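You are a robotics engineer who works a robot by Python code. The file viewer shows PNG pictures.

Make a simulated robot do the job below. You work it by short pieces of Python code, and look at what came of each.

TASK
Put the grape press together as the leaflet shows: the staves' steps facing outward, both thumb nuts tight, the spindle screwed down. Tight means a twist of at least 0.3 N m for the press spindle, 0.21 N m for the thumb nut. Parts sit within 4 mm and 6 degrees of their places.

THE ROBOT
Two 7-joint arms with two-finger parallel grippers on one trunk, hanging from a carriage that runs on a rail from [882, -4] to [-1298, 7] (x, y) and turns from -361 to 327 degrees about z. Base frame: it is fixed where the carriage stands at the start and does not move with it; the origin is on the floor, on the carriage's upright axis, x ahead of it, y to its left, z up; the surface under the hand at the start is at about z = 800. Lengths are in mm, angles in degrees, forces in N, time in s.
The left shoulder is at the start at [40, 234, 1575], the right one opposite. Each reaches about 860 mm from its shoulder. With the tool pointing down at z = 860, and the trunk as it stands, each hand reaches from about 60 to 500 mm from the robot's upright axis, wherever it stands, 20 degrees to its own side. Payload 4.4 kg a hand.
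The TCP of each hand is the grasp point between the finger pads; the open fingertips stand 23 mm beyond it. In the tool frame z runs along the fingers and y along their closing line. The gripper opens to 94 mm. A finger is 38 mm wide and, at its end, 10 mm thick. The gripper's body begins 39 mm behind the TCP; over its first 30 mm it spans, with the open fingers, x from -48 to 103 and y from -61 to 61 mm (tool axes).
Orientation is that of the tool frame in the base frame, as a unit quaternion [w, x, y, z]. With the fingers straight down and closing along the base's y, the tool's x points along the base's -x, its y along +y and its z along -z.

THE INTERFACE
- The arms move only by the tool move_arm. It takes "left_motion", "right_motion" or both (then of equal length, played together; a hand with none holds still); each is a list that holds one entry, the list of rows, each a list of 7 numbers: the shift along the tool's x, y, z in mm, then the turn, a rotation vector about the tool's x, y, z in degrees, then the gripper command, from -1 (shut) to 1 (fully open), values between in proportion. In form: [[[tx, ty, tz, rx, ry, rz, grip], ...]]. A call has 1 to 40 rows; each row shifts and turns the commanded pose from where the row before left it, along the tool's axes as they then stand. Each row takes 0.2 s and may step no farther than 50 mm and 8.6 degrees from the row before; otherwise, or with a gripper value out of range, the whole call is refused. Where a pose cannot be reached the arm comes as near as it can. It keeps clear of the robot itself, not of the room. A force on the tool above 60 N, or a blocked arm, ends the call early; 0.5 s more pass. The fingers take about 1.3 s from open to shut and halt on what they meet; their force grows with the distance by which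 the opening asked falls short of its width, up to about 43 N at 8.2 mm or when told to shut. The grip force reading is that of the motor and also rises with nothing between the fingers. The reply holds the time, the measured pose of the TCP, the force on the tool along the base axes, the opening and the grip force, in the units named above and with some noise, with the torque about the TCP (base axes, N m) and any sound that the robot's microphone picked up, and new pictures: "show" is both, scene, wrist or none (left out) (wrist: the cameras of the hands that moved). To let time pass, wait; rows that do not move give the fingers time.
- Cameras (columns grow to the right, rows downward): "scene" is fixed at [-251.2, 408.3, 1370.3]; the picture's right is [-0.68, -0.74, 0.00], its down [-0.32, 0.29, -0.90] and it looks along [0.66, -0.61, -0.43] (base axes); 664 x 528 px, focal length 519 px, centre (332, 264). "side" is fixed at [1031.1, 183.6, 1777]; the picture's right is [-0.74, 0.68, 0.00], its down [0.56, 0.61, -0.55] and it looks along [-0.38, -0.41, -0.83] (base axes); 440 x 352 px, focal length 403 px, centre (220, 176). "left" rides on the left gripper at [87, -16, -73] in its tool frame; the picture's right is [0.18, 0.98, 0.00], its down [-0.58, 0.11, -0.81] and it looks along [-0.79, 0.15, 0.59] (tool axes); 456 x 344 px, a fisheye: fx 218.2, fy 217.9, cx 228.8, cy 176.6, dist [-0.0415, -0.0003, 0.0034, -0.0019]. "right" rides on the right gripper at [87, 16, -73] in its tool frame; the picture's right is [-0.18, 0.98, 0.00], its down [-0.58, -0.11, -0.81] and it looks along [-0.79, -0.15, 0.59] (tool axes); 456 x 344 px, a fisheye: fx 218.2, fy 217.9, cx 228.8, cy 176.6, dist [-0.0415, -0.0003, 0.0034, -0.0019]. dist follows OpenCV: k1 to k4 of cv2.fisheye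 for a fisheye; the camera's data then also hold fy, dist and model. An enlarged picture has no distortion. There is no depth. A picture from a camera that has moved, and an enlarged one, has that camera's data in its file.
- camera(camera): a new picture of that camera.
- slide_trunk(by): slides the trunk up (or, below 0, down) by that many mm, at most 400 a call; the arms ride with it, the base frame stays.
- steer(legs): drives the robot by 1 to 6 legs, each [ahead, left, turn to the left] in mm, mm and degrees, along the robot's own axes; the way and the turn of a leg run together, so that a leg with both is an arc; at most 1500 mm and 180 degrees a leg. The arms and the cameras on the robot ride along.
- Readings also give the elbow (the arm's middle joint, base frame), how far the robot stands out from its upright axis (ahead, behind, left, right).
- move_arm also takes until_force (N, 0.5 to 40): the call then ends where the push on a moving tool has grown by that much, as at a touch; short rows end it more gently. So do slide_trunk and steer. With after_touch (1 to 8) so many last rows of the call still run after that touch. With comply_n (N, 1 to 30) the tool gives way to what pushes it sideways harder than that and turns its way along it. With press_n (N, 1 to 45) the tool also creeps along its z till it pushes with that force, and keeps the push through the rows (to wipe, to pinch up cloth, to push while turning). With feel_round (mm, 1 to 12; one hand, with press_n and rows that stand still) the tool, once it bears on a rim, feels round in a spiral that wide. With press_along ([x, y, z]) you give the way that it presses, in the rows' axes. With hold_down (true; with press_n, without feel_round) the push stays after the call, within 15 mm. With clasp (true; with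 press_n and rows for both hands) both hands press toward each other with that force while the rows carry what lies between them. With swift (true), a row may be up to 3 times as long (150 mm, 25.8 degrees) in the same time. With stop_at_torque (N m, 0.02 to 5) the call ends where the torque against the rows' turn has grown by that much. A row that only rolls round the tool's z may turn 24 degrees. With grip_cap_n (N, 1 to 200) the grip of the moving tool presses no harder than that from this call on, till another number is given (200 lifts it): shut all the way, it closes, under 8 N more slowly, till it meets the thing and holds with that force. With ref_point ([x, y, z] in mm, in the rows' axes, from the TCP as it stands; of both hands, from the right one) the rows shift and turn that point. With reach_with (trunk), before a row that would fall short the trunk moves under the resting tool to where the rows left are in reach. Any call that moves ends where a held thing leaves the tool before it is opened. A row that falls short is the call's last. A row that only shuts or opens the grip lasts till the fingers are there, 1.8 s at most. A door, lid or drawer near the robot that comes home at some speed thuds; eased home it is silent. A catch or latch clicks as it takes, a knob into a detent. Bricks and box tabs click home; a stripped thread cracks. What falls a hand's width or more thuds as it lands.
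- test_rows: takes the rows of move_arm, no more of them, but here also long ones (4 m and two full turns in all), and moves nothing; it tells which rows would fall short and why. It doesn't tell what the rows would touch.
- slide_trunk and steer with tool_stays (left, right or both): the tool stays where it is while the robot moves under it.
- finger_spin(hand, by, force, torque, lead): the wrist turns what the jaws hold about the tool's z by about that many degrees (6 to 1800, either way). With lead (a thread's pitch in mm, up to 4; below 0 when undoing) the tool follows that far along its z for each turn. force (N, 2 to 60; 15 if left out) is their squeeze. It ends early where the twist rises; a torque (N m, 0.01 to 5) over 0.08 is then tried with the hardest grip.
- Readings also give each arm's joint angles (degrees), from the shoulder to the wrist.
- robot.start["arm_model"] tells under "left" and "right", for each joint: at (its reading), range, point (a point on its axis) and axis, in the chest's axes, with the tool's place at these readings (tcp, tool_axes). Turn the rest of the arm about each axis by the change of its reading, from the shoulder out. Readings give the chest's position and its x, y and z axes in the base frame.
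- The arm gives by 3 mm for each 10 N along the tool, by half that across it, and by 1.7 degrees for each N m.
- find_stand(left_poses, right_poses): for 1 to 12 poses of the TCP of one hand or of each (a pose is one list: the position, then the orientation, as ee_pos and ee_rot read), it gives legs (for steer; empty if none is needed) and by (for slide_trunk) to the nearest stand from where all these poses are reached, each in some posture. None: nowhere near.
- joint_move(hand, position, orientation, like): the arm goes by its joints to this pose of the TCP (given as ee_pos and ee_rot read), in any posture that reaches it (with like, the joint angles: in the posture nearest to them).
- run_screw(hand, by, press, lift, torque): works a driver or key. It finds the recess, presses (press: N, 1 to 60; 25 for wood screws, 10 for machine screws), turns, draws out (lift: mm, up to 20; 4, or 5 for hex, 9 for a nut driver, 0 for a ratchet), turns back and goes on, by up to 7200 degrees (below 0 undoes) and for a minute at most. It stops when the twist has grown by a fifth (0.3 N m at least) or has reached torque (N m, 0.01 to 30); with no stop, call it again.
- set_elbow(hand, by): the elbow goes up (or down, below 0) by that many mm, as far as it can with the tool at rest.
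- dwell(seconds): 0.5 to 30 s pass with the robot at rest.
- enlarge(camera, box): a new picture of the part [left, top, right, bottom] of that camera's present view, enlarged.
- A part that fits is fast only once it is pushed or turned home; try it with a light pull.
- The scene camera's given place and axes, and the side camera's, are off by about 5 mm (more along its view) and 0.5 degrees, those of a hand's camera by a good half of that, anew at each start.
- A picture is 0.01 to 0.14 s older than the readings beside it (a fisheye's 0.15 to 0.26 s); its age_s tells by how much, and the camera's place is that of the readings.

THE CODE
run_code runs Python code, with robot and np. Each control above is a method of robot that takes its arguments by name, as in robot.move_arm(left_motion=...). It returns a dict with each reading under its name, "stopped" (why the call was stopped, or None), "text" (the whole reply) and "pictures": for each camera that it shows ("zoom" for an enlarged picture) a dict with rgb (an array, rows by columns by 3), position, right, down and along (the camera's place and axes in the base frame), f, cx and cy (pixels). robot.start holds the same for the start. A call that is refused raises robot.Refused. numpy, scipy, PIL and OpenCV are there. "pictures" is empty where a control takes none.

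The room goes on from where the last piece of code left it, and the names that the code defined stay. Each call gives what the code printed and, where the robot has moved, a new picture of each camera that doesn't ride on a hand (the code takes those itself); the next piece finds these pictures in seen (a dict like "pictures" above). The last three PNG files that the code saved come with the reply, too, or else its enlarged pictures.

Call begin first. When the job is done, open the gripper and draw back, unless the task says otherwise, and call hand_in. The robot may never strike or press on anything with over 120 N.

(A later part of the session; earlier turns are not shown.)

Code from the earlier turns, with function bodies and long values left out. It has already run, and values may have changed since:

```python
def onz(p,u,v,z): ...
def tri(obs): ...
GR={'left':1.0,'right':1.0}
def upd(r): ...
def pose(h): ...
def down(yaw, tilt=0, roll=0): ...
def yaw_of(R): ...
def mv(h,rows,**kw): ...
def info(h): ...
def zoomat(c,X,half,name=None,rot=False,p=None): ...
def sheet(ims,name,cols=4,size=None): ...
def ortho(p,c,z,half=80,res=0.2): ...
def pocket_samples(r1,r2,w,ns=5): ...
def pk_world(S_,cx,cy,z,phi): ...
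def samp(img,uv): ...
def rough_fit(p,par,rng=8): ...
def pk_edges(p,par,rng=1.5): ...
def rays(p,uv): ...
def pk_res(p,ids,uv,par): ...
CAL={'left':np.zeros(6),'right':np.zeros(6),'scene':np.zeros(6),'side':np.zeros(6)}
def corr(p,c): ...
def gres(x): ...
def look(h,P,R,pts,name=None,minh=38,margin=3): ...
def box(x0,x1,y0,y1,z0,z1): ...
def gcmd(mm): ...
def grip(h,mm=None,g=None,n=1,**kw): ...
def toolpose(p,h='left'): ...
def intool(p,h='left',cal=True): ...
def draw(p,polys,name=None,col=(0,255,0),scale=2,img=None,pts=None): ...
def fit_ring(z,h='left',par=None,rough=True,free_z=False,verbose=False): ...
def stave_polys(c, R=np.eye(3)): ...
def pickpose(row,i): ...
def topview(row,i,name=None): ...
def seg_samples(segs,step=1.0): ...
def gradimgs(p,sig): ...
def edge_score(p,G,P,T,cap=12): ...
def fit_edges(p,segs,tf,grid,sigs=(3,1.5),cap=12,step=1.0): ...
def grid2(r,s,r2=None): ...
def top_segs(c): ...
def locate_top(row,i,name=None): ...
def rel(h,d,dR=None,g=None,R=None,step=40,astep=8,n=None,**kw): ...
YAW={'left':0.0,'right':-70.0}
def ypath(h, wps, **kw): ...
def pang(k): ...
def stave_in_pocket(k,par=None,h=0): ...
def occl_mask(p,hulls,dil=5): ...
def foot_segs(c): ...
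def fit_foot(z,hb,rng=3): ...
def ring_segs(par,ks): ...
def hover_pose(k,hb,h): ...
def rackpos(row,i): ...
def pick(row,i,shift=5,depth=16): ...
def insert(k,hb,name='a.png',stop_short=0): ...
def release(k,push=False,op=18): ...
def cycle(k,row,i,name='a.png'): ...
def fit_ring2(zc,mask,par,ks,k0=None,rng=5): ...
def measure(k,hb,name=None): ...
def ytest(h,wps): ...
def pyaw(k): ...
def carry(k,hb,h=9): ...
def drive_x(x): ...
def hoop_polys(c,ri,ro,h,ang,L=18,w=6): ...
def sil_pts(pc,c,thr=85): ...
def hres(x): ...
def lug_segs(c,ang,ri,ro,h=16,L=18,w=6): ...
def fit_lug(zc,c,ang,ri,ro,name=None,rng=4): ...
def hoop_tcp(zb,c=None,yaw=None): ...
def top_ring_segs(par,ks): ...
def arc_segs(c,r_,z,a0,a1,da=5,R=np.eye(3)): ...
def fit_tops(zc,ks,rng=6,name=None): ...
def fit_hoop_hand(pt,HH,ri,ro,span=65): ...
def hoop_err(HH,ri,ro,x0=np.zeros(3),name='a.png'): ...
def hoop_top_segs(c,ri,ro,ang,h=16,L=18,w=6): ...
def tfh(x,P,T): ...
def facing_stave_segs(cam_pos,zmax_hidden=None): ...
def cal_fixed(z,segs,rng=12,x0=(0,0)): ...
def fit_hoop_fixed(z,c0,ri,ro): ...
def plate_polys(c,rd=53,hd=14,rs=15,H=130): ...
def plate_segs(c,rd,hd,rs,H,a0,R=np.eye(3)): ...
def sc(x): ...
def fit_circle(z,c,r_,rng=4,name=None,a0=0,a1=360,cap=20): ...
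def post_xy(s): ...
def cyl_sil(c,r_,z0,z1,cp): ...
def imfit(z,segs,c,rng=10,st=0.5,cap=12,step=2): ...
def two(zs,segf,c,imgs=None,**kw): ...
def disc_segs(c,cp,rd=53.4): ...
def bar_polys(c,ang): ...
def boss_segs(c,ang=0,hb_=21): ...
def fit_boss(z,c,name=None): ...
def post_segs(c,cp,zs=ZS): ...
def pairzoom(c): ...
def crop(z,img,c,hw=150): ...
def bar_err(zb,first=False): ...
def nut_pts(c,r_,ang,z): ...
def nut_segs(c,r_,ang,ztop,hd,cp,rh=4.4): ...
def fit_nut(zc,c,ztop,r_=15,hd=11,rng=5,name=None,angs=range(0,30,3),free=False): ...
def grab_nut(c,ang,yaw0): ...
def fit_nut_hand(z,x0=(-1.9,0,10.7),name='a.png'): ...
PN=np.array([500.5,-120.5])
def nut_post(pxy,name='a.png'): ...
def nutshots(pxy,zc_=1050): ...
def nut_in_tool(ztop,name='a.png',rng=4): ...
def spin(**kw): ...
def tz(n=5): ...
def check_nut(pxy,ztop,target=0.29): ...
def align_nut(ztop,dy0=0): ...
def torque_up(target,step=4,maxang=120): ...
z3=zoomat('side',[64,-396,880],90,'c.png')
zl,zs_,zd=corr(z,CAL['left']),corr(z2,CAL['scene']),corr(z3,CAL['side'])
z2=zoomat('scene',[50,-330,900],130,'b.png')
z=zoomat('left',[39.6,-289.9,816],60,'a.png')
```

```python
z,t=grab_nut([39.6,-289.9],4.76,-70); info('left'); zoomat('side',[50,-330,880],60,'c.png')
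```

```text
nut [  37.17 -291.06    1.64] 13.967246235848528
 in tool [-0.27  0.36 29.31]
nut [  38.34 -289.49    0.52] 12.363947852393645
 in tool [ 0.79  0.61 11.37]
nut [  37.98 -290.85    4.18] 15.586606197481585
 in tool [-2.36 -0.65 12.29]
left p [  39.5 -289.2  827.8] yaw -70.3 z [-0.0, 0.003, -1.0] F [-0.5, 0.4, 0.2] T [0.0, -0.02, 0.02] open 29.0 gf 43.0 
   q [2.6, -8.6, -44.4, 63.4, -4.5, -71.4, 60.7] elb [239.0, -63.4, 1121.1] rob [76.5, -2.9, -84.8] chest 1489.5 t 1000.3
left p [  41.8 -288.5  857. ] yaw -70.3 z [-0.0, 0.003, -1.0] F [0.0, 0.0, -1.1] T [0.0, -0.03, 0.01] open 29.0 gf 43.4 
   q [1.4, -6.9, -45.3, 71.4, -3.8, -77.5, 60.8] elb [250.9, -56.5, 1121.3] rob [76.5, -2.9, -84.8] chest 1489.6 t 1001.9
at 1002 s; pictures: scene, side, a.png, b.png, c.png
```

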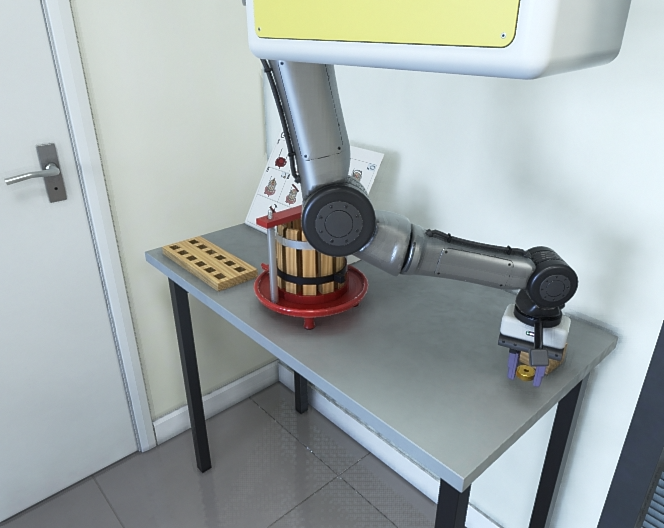

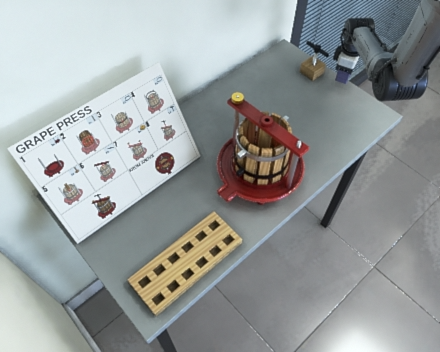

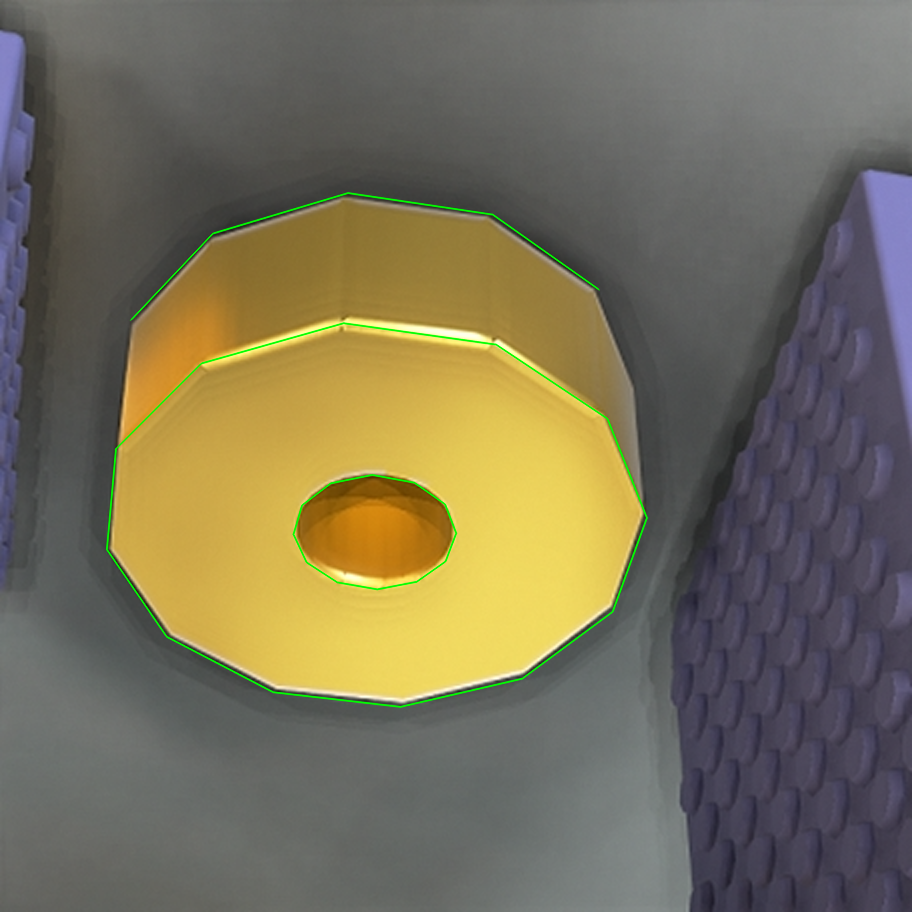

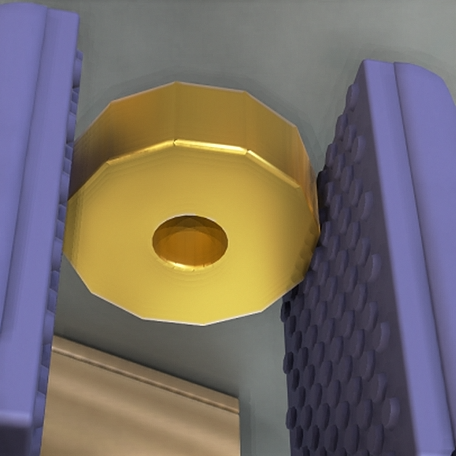

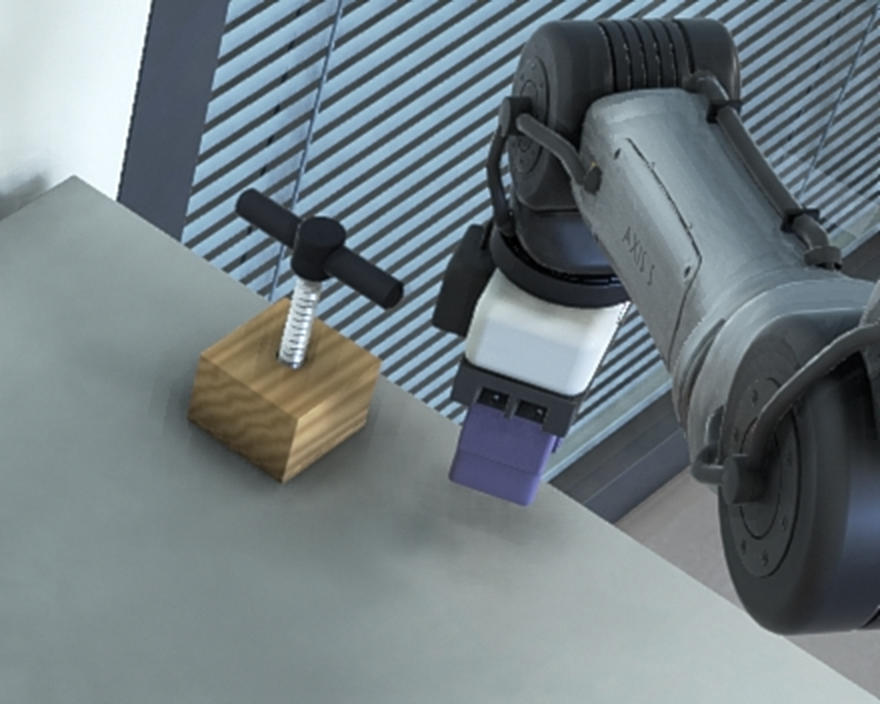

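```python
xh=fit_nut_hand(z,x0=(-2.3,0,12),name='a.png')
ypath('left',[([50,-265,950],None)],step=25)
r=upd(robot.slide_trunk(by=90)); info('left')
ypath('left',[([120,-265,1110],None)],step=30); info('left')
for y in (40,0,-40,-70,-130,-220,-300): print(y,ytest('left',[([500.5,-120.5,1110],-70),(None,y),([500.5,-120.5,1055],None)]))
```

```text
nut in hand [-2.76 -0.09 13.01 -0.35] 16.9737589844917
left p [  49.1 -265.2 1041.7] yaw -70.3 z [-0.0, 0.003, -1.0] F [-0.6, 0.1, 0.1] T [0.0, -0.03, -0.02] open 29.0 gf 43.2 
   q [-3.8, -3.8, -46.7, 95.1, -5.3, -95.2, 60.5] elb [265.1, -19.0, 1205.4] rob [76.6, -2.9, -84.8] chest 1576.9 t 1004.7
left p [ 119.3 -265.4 1110.6] yaw -69.8 z [0.005, -0.003, -1.0] F [0.0, -0.5, -0.8] T [0.02, -0.02, 0.0] open 29.0 gf 42.6 
   q [-5.4, 2.7, -41.9, 113.7, -1.9, -107.8, 56.2] elb [308.8, -7.5, 1202.1] rob [76.5, -2.9, -84.8] chest 1576.9 t 1006.0
40 every row is in reach
0 every row is in reach
-40 every row is in reach
-70 every row is in reach
-130 every row is in reach
-220 every row is in reach
-300 every row is in reach
at 1006 s; pictures: scene, side, a.png
```

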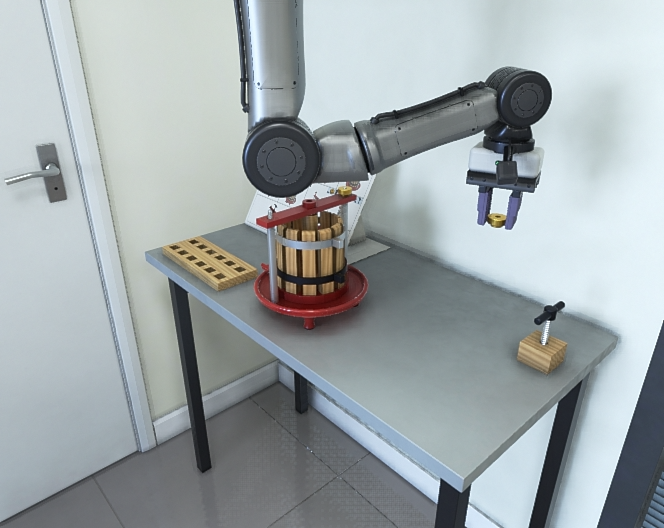

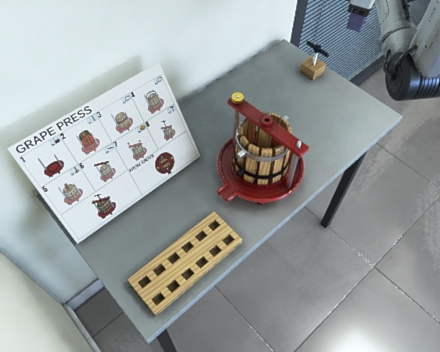

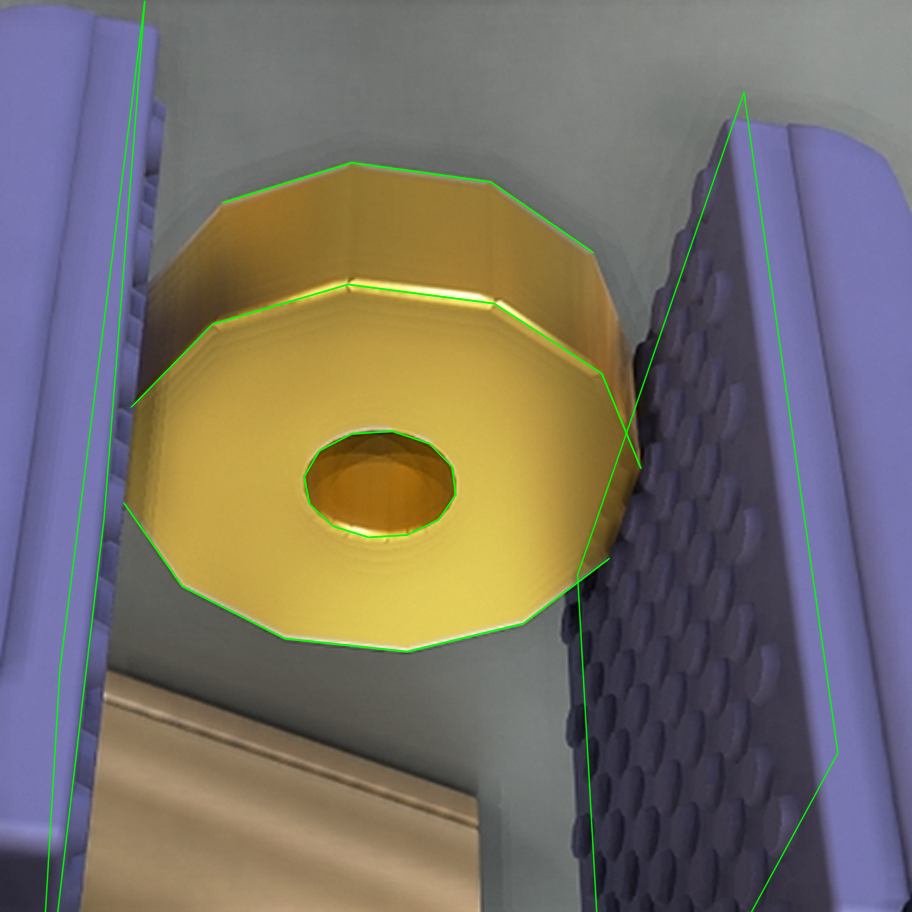

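```python
ypath('left',[([400,-150,1115],-55),([500.5,-120.5,1112],-40)],step=30); info('left')
ypath('left',[([500.5,-120.5,1092],None)],step=10); upd(robot.dwell(seconds=0.7)); info('left')
t,z=nut_post(PN); zs=nutshots(PN,1055)
```

```text
left p [ 500.1 -123.7 1107.8] yaw -40.2 z [-0.001, 0.004, -1.0] F [-0.1, -0.3, -0.6] T [0.0, -0.01, 0.03] open 29.0 gf 43.0 
   q [-45.4, 35.0, 13.3, 126.0, 34.3, -81.7, 55.1] elb [514.7, 195.6, 1345.2] rob [76.5, -2.9, -84.8] chest 1579.4 t 1009.4
left p [ 501.6 -118.9 1093.9] yaw -40.0 z [-0.001, -0.004, -1.0] F [-0.7, 0.0, -0.3] T [0.01, -0.01, -0.02] open 29.0 gf 43.2 
   q [-45.4, 34.0, 12.4, 123.8, 33.1, -79.2, 54.3] elb [509.9, 196.3, 1343.5] rob [76.5, -2.9, -84.8] chest 1579.4 t 1010.9
tip [ 498.12 -120.63 1043.93] in tool [-0.55 -0.39 49.23] s 22.8
at 1011 s; pictures: scene, side, a.png, b.png
```

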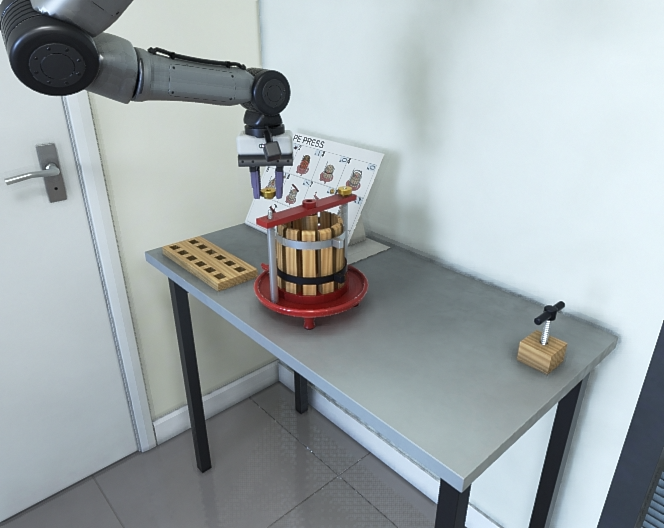

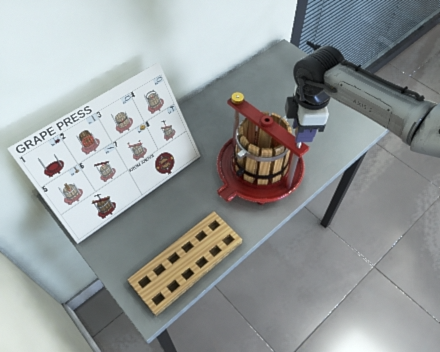

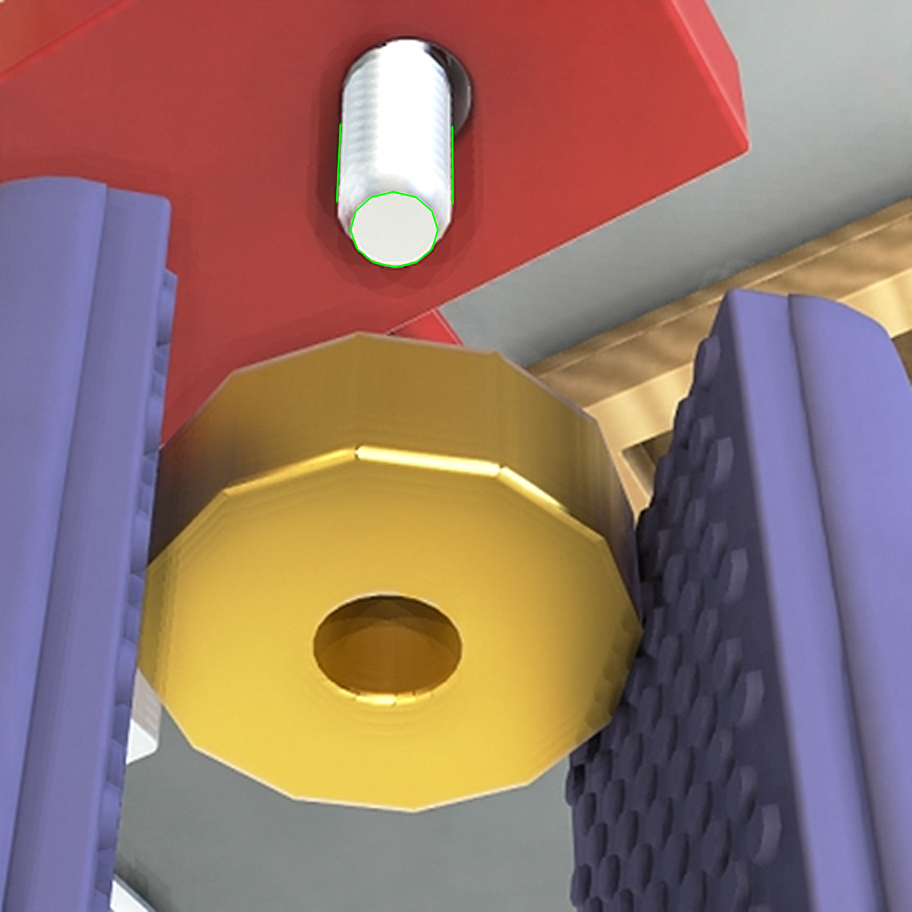

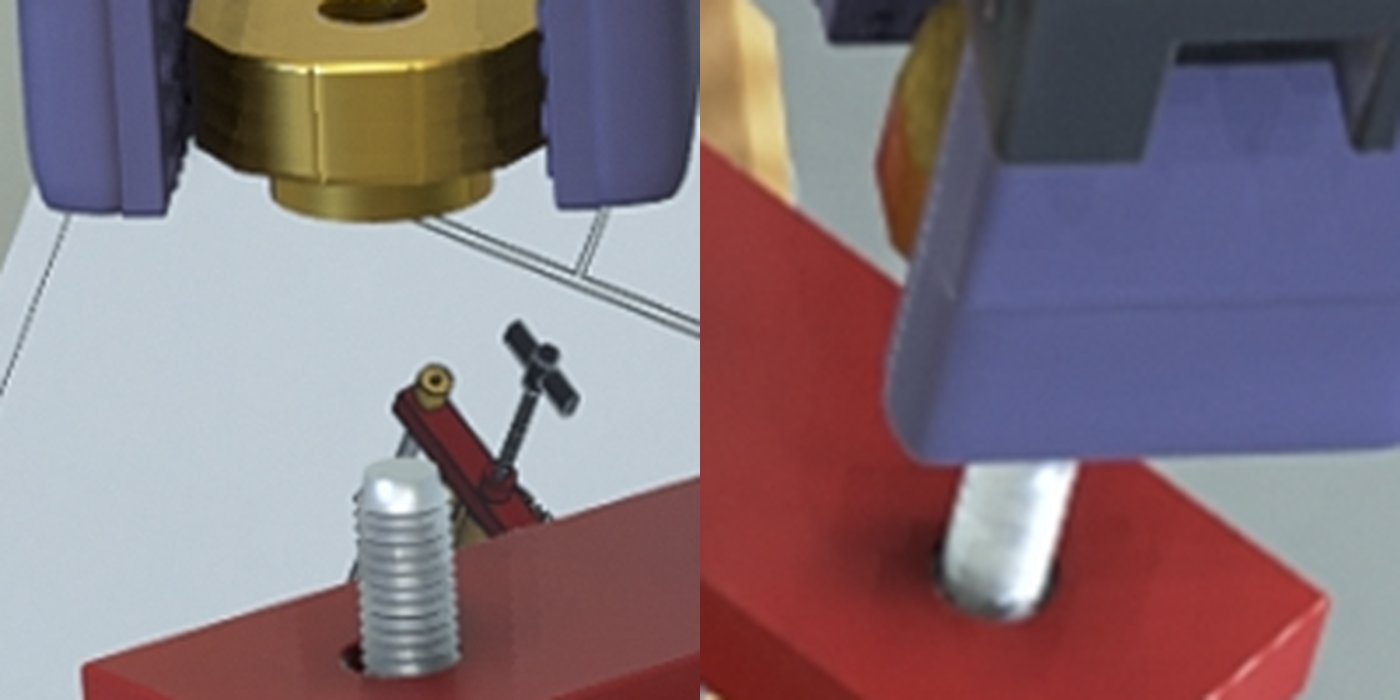

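```python
mv('left',[[1.0,-0.15,5,0,0,0,-1],[1.0,-0.15,4,0,0,0,-1]]); upd(robot.dwell(seconds=0.7)); info('left')
t,z=nut_post([498.5,-120.6]); zs=nutshots(PN,1048)
```

```text
left p [ 497.8 -117.  1084.5] yaw -40.0 z [-0.001, -0.004, -1.0] F [0.4, -0.1, -0.4] T [-0.01, -0.01, 0.01] open 29.0 gf 43.1 
   q [-45.3, 33.3, 11.5, 122.8, 32.2, -78.1, 53.9] elb [502.7, 197.6, 1339.7] rob [76.5, -2.9, -84.8] chest 1579.4 t 1012.2
tip [ 497.94 -120.43 1044.5 ] in tool [-3.36 -0.74 40.41] s 15.3
at 1012 s; pictures: scene, side, a.png, b.png
```

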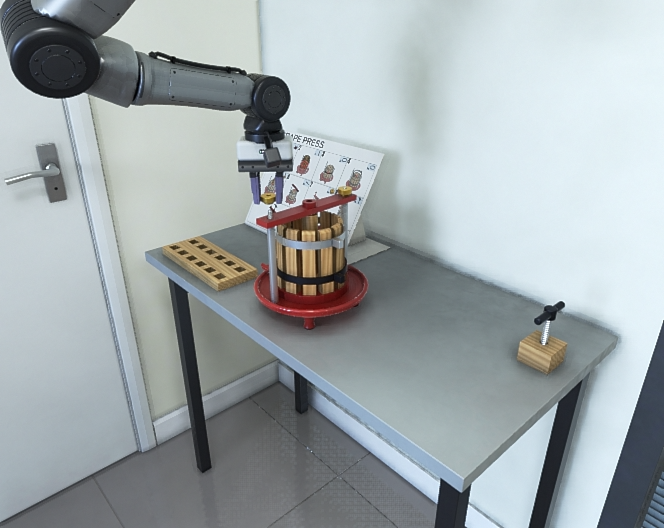

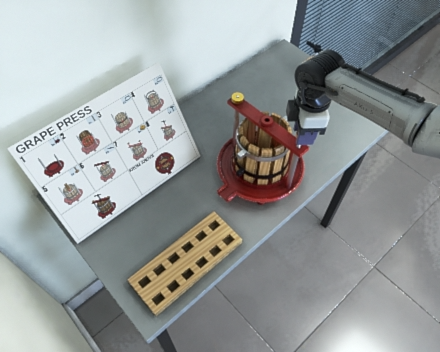

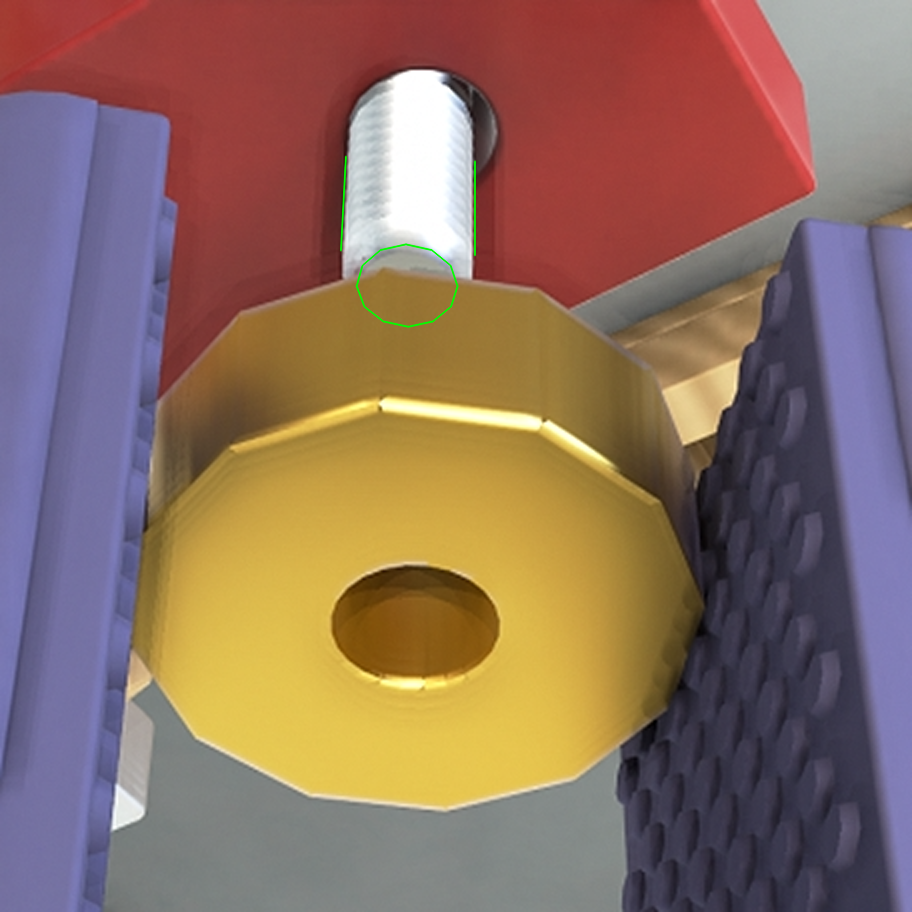

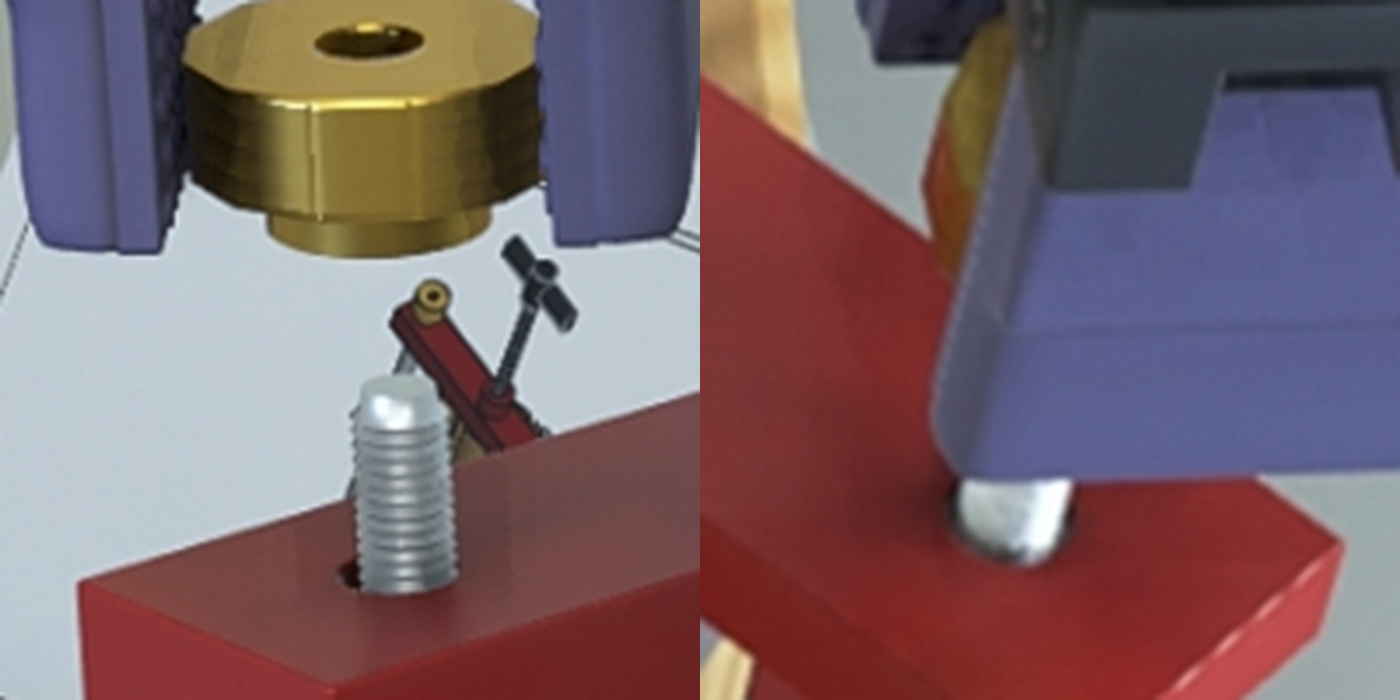

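```python
mv('left',[[-0.4,-0.35,4,0,0,0,-1],[-0.3,-0.35,3,0,0,0,-1]]); upd(robot.dwell(seconds=0.7)); info('left')
zs=nutshots(PN,1048); import shutil; shutil.copy('b.png','a.png')
r=mv('left',[[0,0,1,0,0,0,-1]]*22,until_force=4); upd(robot.dwell(seconds=0.7)); info('left')
zs=nutshots(PN,1042)
```

```text
left p [ 499.3 -118.1 1078.1] yaw -40.0 z [-0.001, -0.004, -1.0] F [-0.1, -0.3, -0.4] T [0.03, 0.02, -0.01] open 29.0 gf 43.5 
   q [-44.6, 33.2, 10.9, 121.5, 32.0, -77.5, 53.5] elb [503.6, 192.8, 1337.0] rob [76.5, -2.9, -84.8] chest 1579.4 t 1013.6
STOPPED: stopped in row 21 (left hand): the force on the tool changed by as much as was asked; the commanded pose now lies on the row's line, as far along as the tool got
left p [ 499.9 -118.4 1059.7] yaw -40.0 z [-0.001, -0.004, -1.0] F [-0.1, -0.3, 0.8] T [0.0, 0.01, 0.03] open 29.0 gf 42.7 
   q [-43.3, 32.8, 9.0, 118.3, 30.9, -75.0, 53.0] elb [501.1, 189.9, 1330.0] rob [76.5, -2.9, -84.8] chest 1579.3 t 1019.0
at 1019 s; pictures: scene, side, a.png, b.png
```

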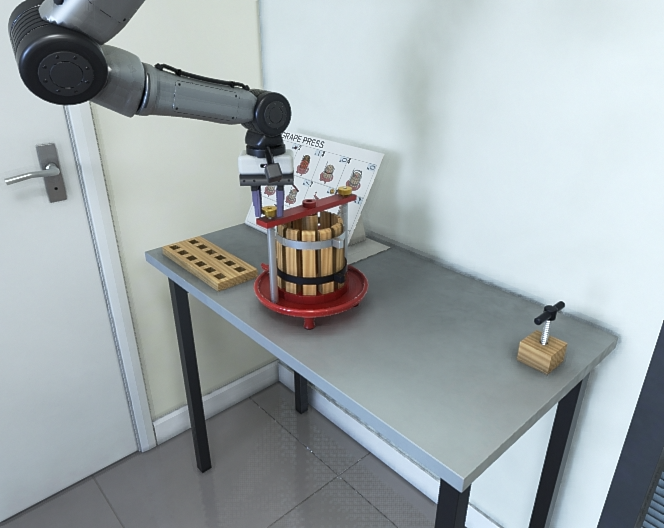

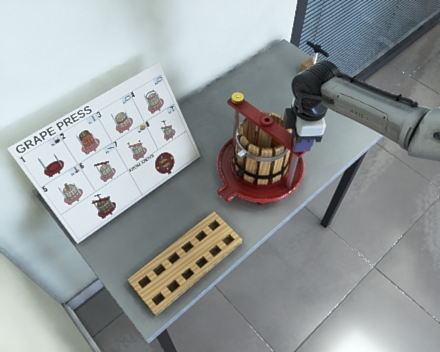

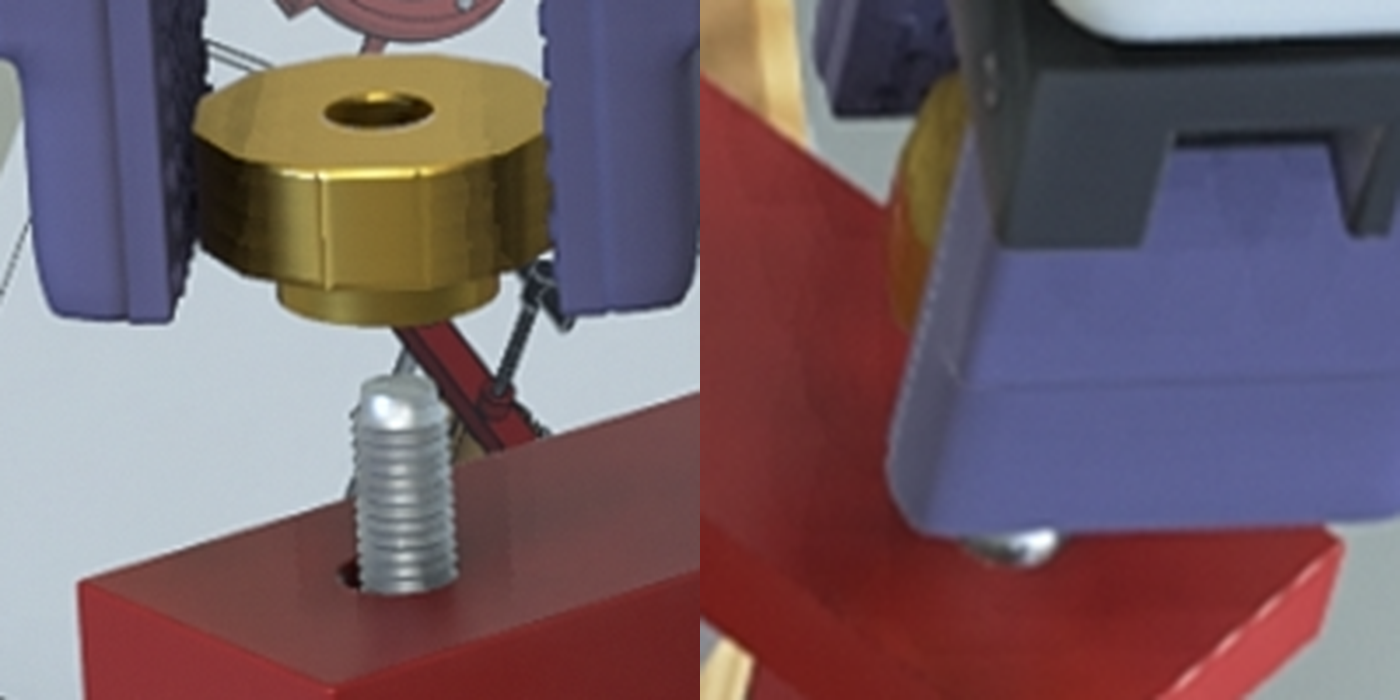

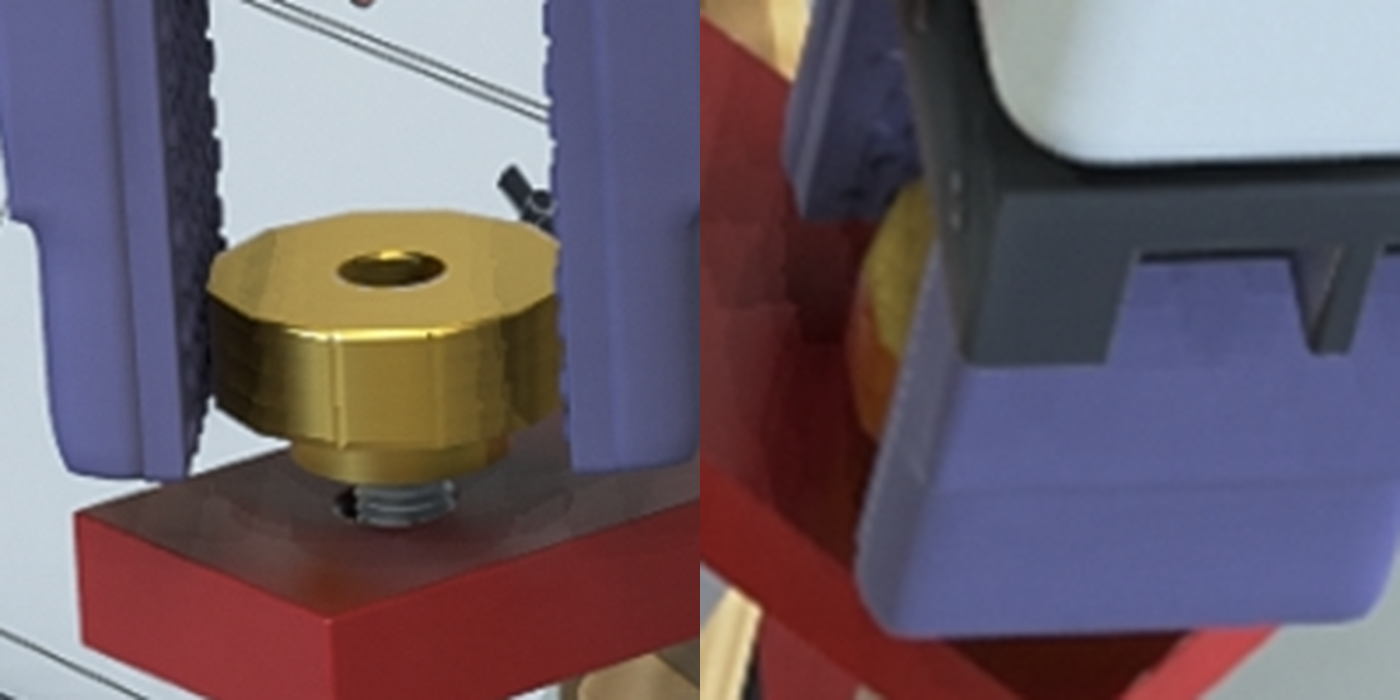

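```python
print(ytest('left',[(None,-222)]))
r=mv('left',[[0,0,0,0,0,7.5,-1]]*24,press_n=4,stop_at_torque=0.2,ref_point=[-2.7,-0.1,0]); upd(robot.dwell(seconds=0.7)); info('left')
print(YAW)
zs=nutshots(PN,1042)
```

```text
every row is in reach
left p [ 503.7 -122.6 1059.5] yaw 139.8 z [-0.004, -0.001, -1.0] F [-1.0, 0.5, 2.5] T [-0.05, -0.01, 0.01] open 29.0 gf 43.3 
   q [-23.0, 74.2, -41.7, 117.6, 32.7, -48.2, -81.3] elb [662.6, 38.5, 1457.8] rob [76.5, -2.9, -84.8] chest 1579.3 t 1025.0
{'left': -40, 'right': -70.0}
at 1025 s; pictures: scene, side, b.png
```

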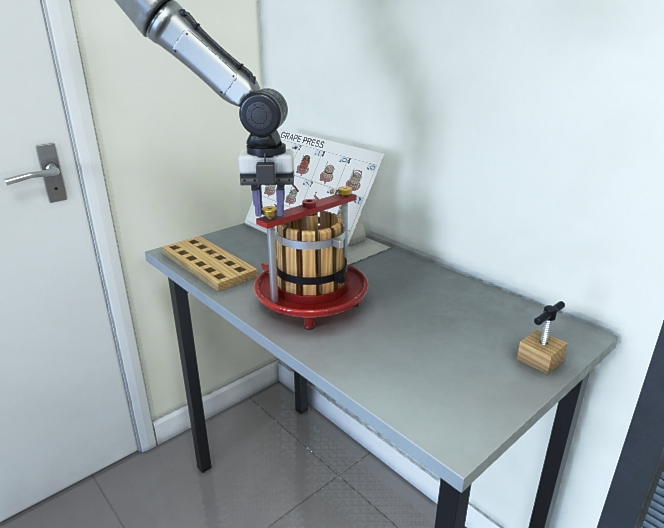

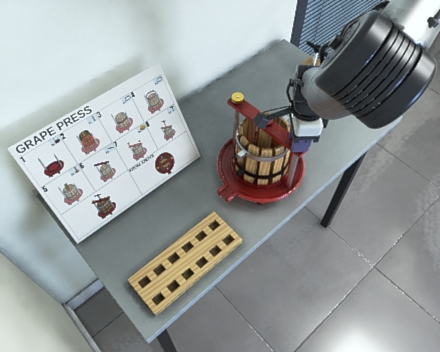

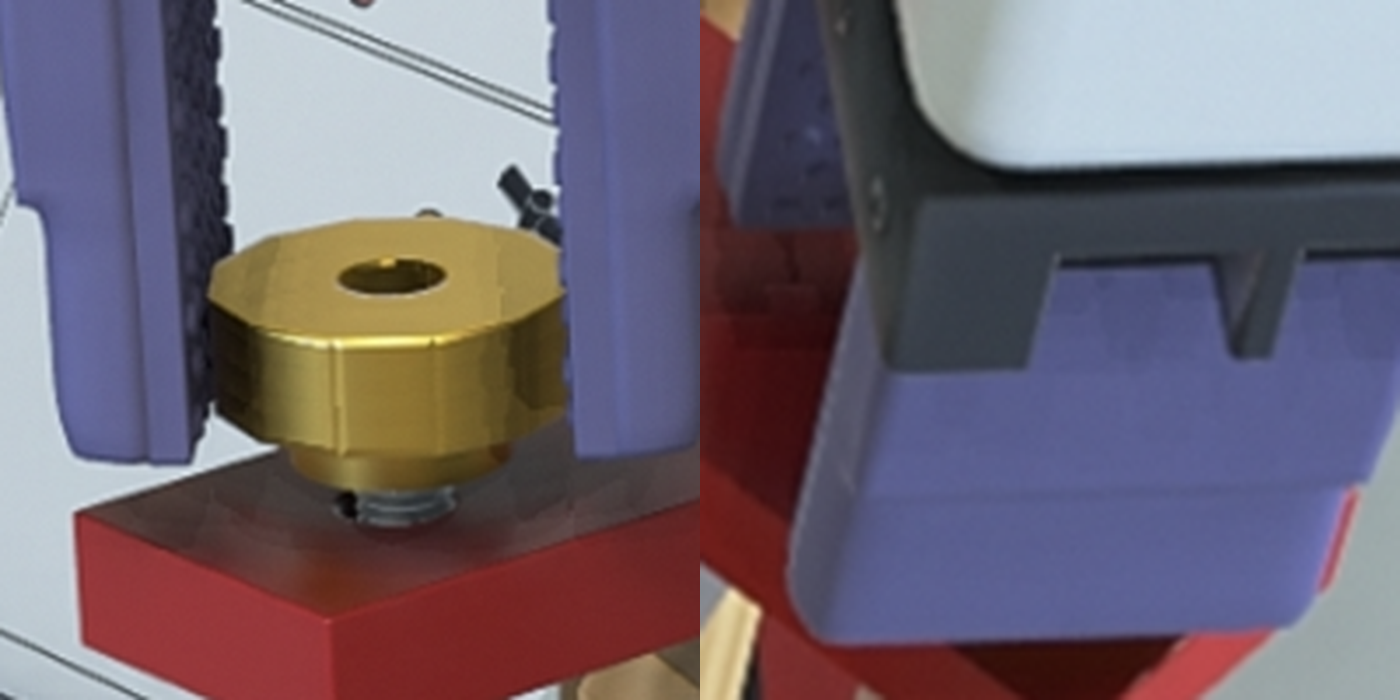

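```python
YAW['left']=-220.2
grip('left',38); upd(robot.dwell(seconds=0.5))
t,x=nut_in_tool(1046.5)
mv('left',[[t[0],t[1],-0.5,0,0,0,GR['left']]]); upd(robot.dwell(seconds=0.5))
for k in range(1): mv('left',[[0,0,0,0,0,-7.5,GR['left']]]*12)
YAW['left']=-130.2; upd(robot.dwell(seconds=0.7)); info('left')
t,x=nut_in_tool(1046.5,name='c.png')
```

```text
nut [ 500.77 -120.68    4.48] 16.217617298202516
nut in tool [-2.65 -0.04 12.92]
left p [ 501.4 -120.4 1058.1] yaw -129.9 z [-0.004, -0.002, -1.0] F [0.0, 0.6, 0.5] T [0.03, 0.02, -0.02] open 38.0 gf 0.1 
   q [-39.2, 63.7, -18.1, 117.4, 34.4, -55.2, -4.8] elb [634.8, 99.6, 1426.0] rob [76.5, -2.9, -84.8] chest 1579.2 t 1031.1
nut [ 501.08 -121.04    5.31] 18.485875743633752
nut in tool [-0.36 -0.18 11.45]
at 1031 s; pictures: scene, side, a.png, c.png
```

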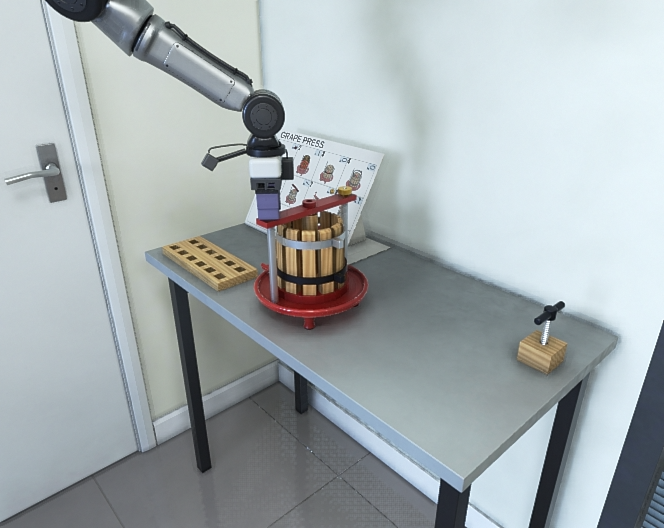

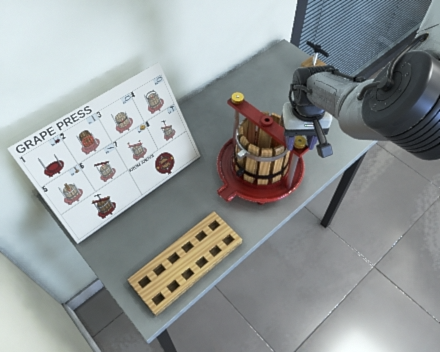

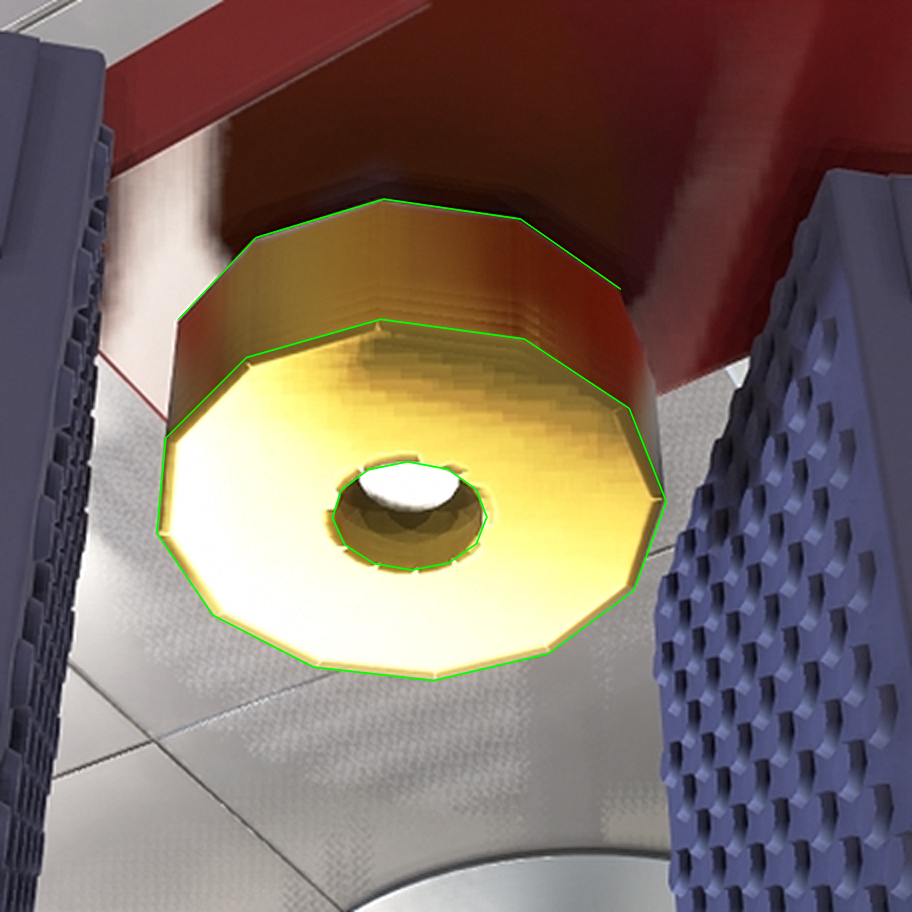

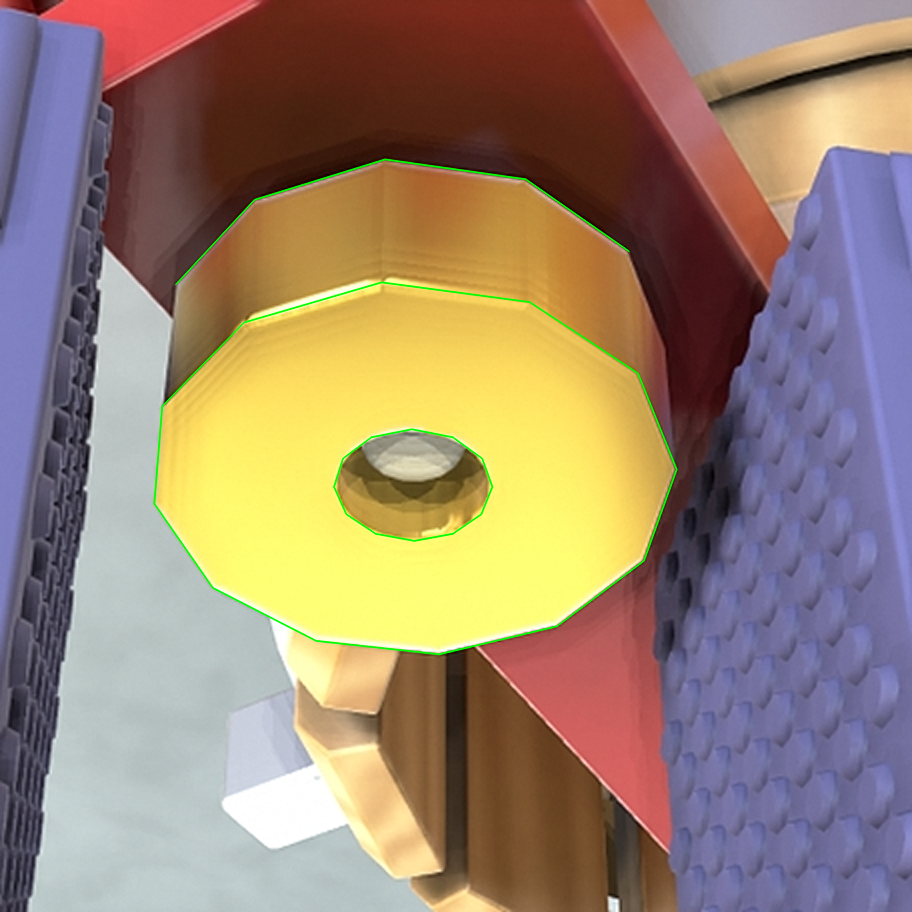

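```python
r=spin(by=760,force=15,torque=0.33,lead=1.25); zs=nutshots(PN,1042)
```

```text
fingers rolled: 760.0
strokes: 6
stopped: None
left p [ 502.5 -119.7 1054.5] yaw -170.1 z [-0.007, -0.011, -1.0] F [0.8, 0.2, 0.5] T [0.0, 0.0, -0.02] open 45.3 gf 0.0 
   q [-16.1, 75.3, -50.8, 116.9, 30.5, -46.0, -27.4] elb [663.1, 29.5, 1459.2] rob [76.5, -2.9, -84.8] chest 1579.2 t 1082.1
at 1082 s; pictures: scene, side, b.png
```

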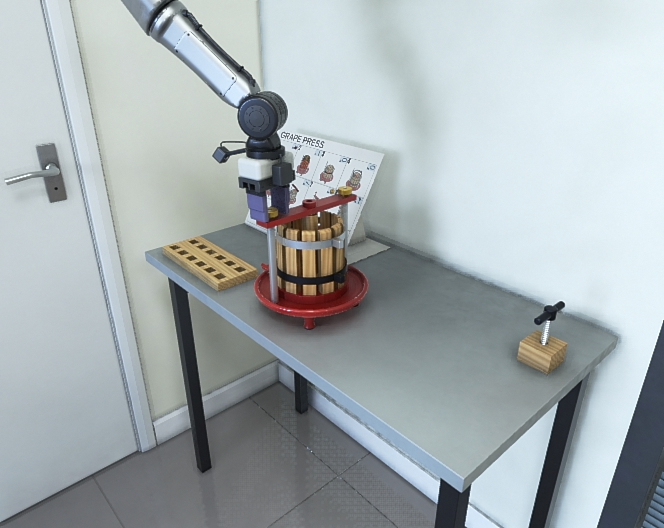

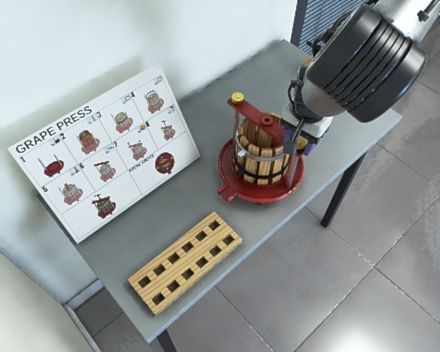

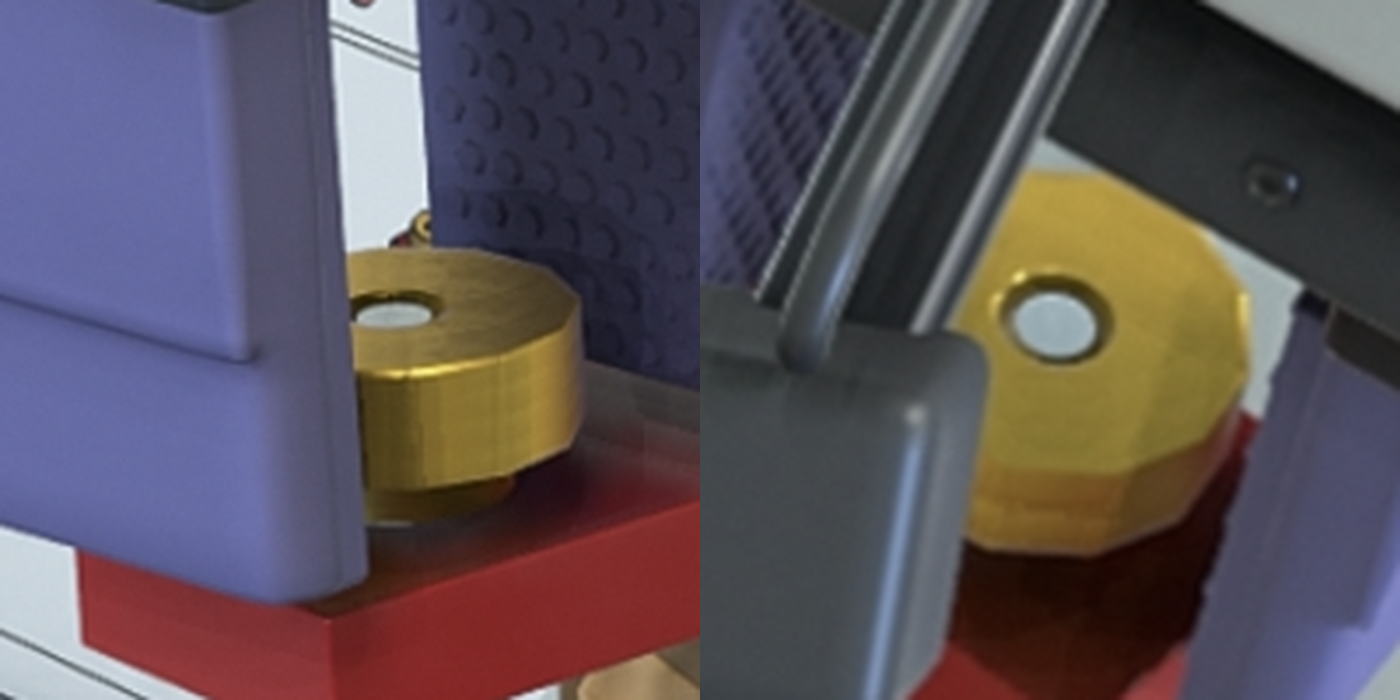

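```python
P,R=pose('left'); YAW['left']=yaw_of(R)
rel('left',[0,0,1.0],down(YAW['left'])@R.T); upd(robot.dwell(seconds=0.6)); info('left')
x=align_nut(1043.9); info('left')
```

```text
left p [ 501.  -119.6 1055.7] yaw -170.0 z [0.006, 0.003, -1.0] F [-0.2, 0.6, 0.2] T [-0.01, 0.02, 0.0] open 45.3 gf 0.1 
   q [-15.7, 75.1, -50.8, 117.3, 30.8, -47.6, -27.5] elb [664.6, 26.2, 1459.3] rob [76.5, -2.9, -84.8] chest 1579.2 t 1083.4
nut [ 500.42 -120.18   27.26] 14.706511928835173
nut in tool [ 0.57  0.43 11.89]
nut [ 499.87 -119.62   26.28] 14.654954855916747
nut in tool [ 0.63  0.47 11.77]
left p [ 501.1 -119.5 1055.7] yaw -167.9 z [0.006, 0.003, -1.0] F [0.2, -0.7, 0.4] T [0.0, 0.04, 0.0] open 45.3 gf 0.0 
   q [-16.0, 75.0, -50.5, 117.3, 30.8, -47.7, -25.6] elb [664.4, 27.5, 1460.3] rob [76.5, -2.9, -84.8] chest 1579.2 t 1084.3
at 1084 s; pictures: scene, side, a.png
```

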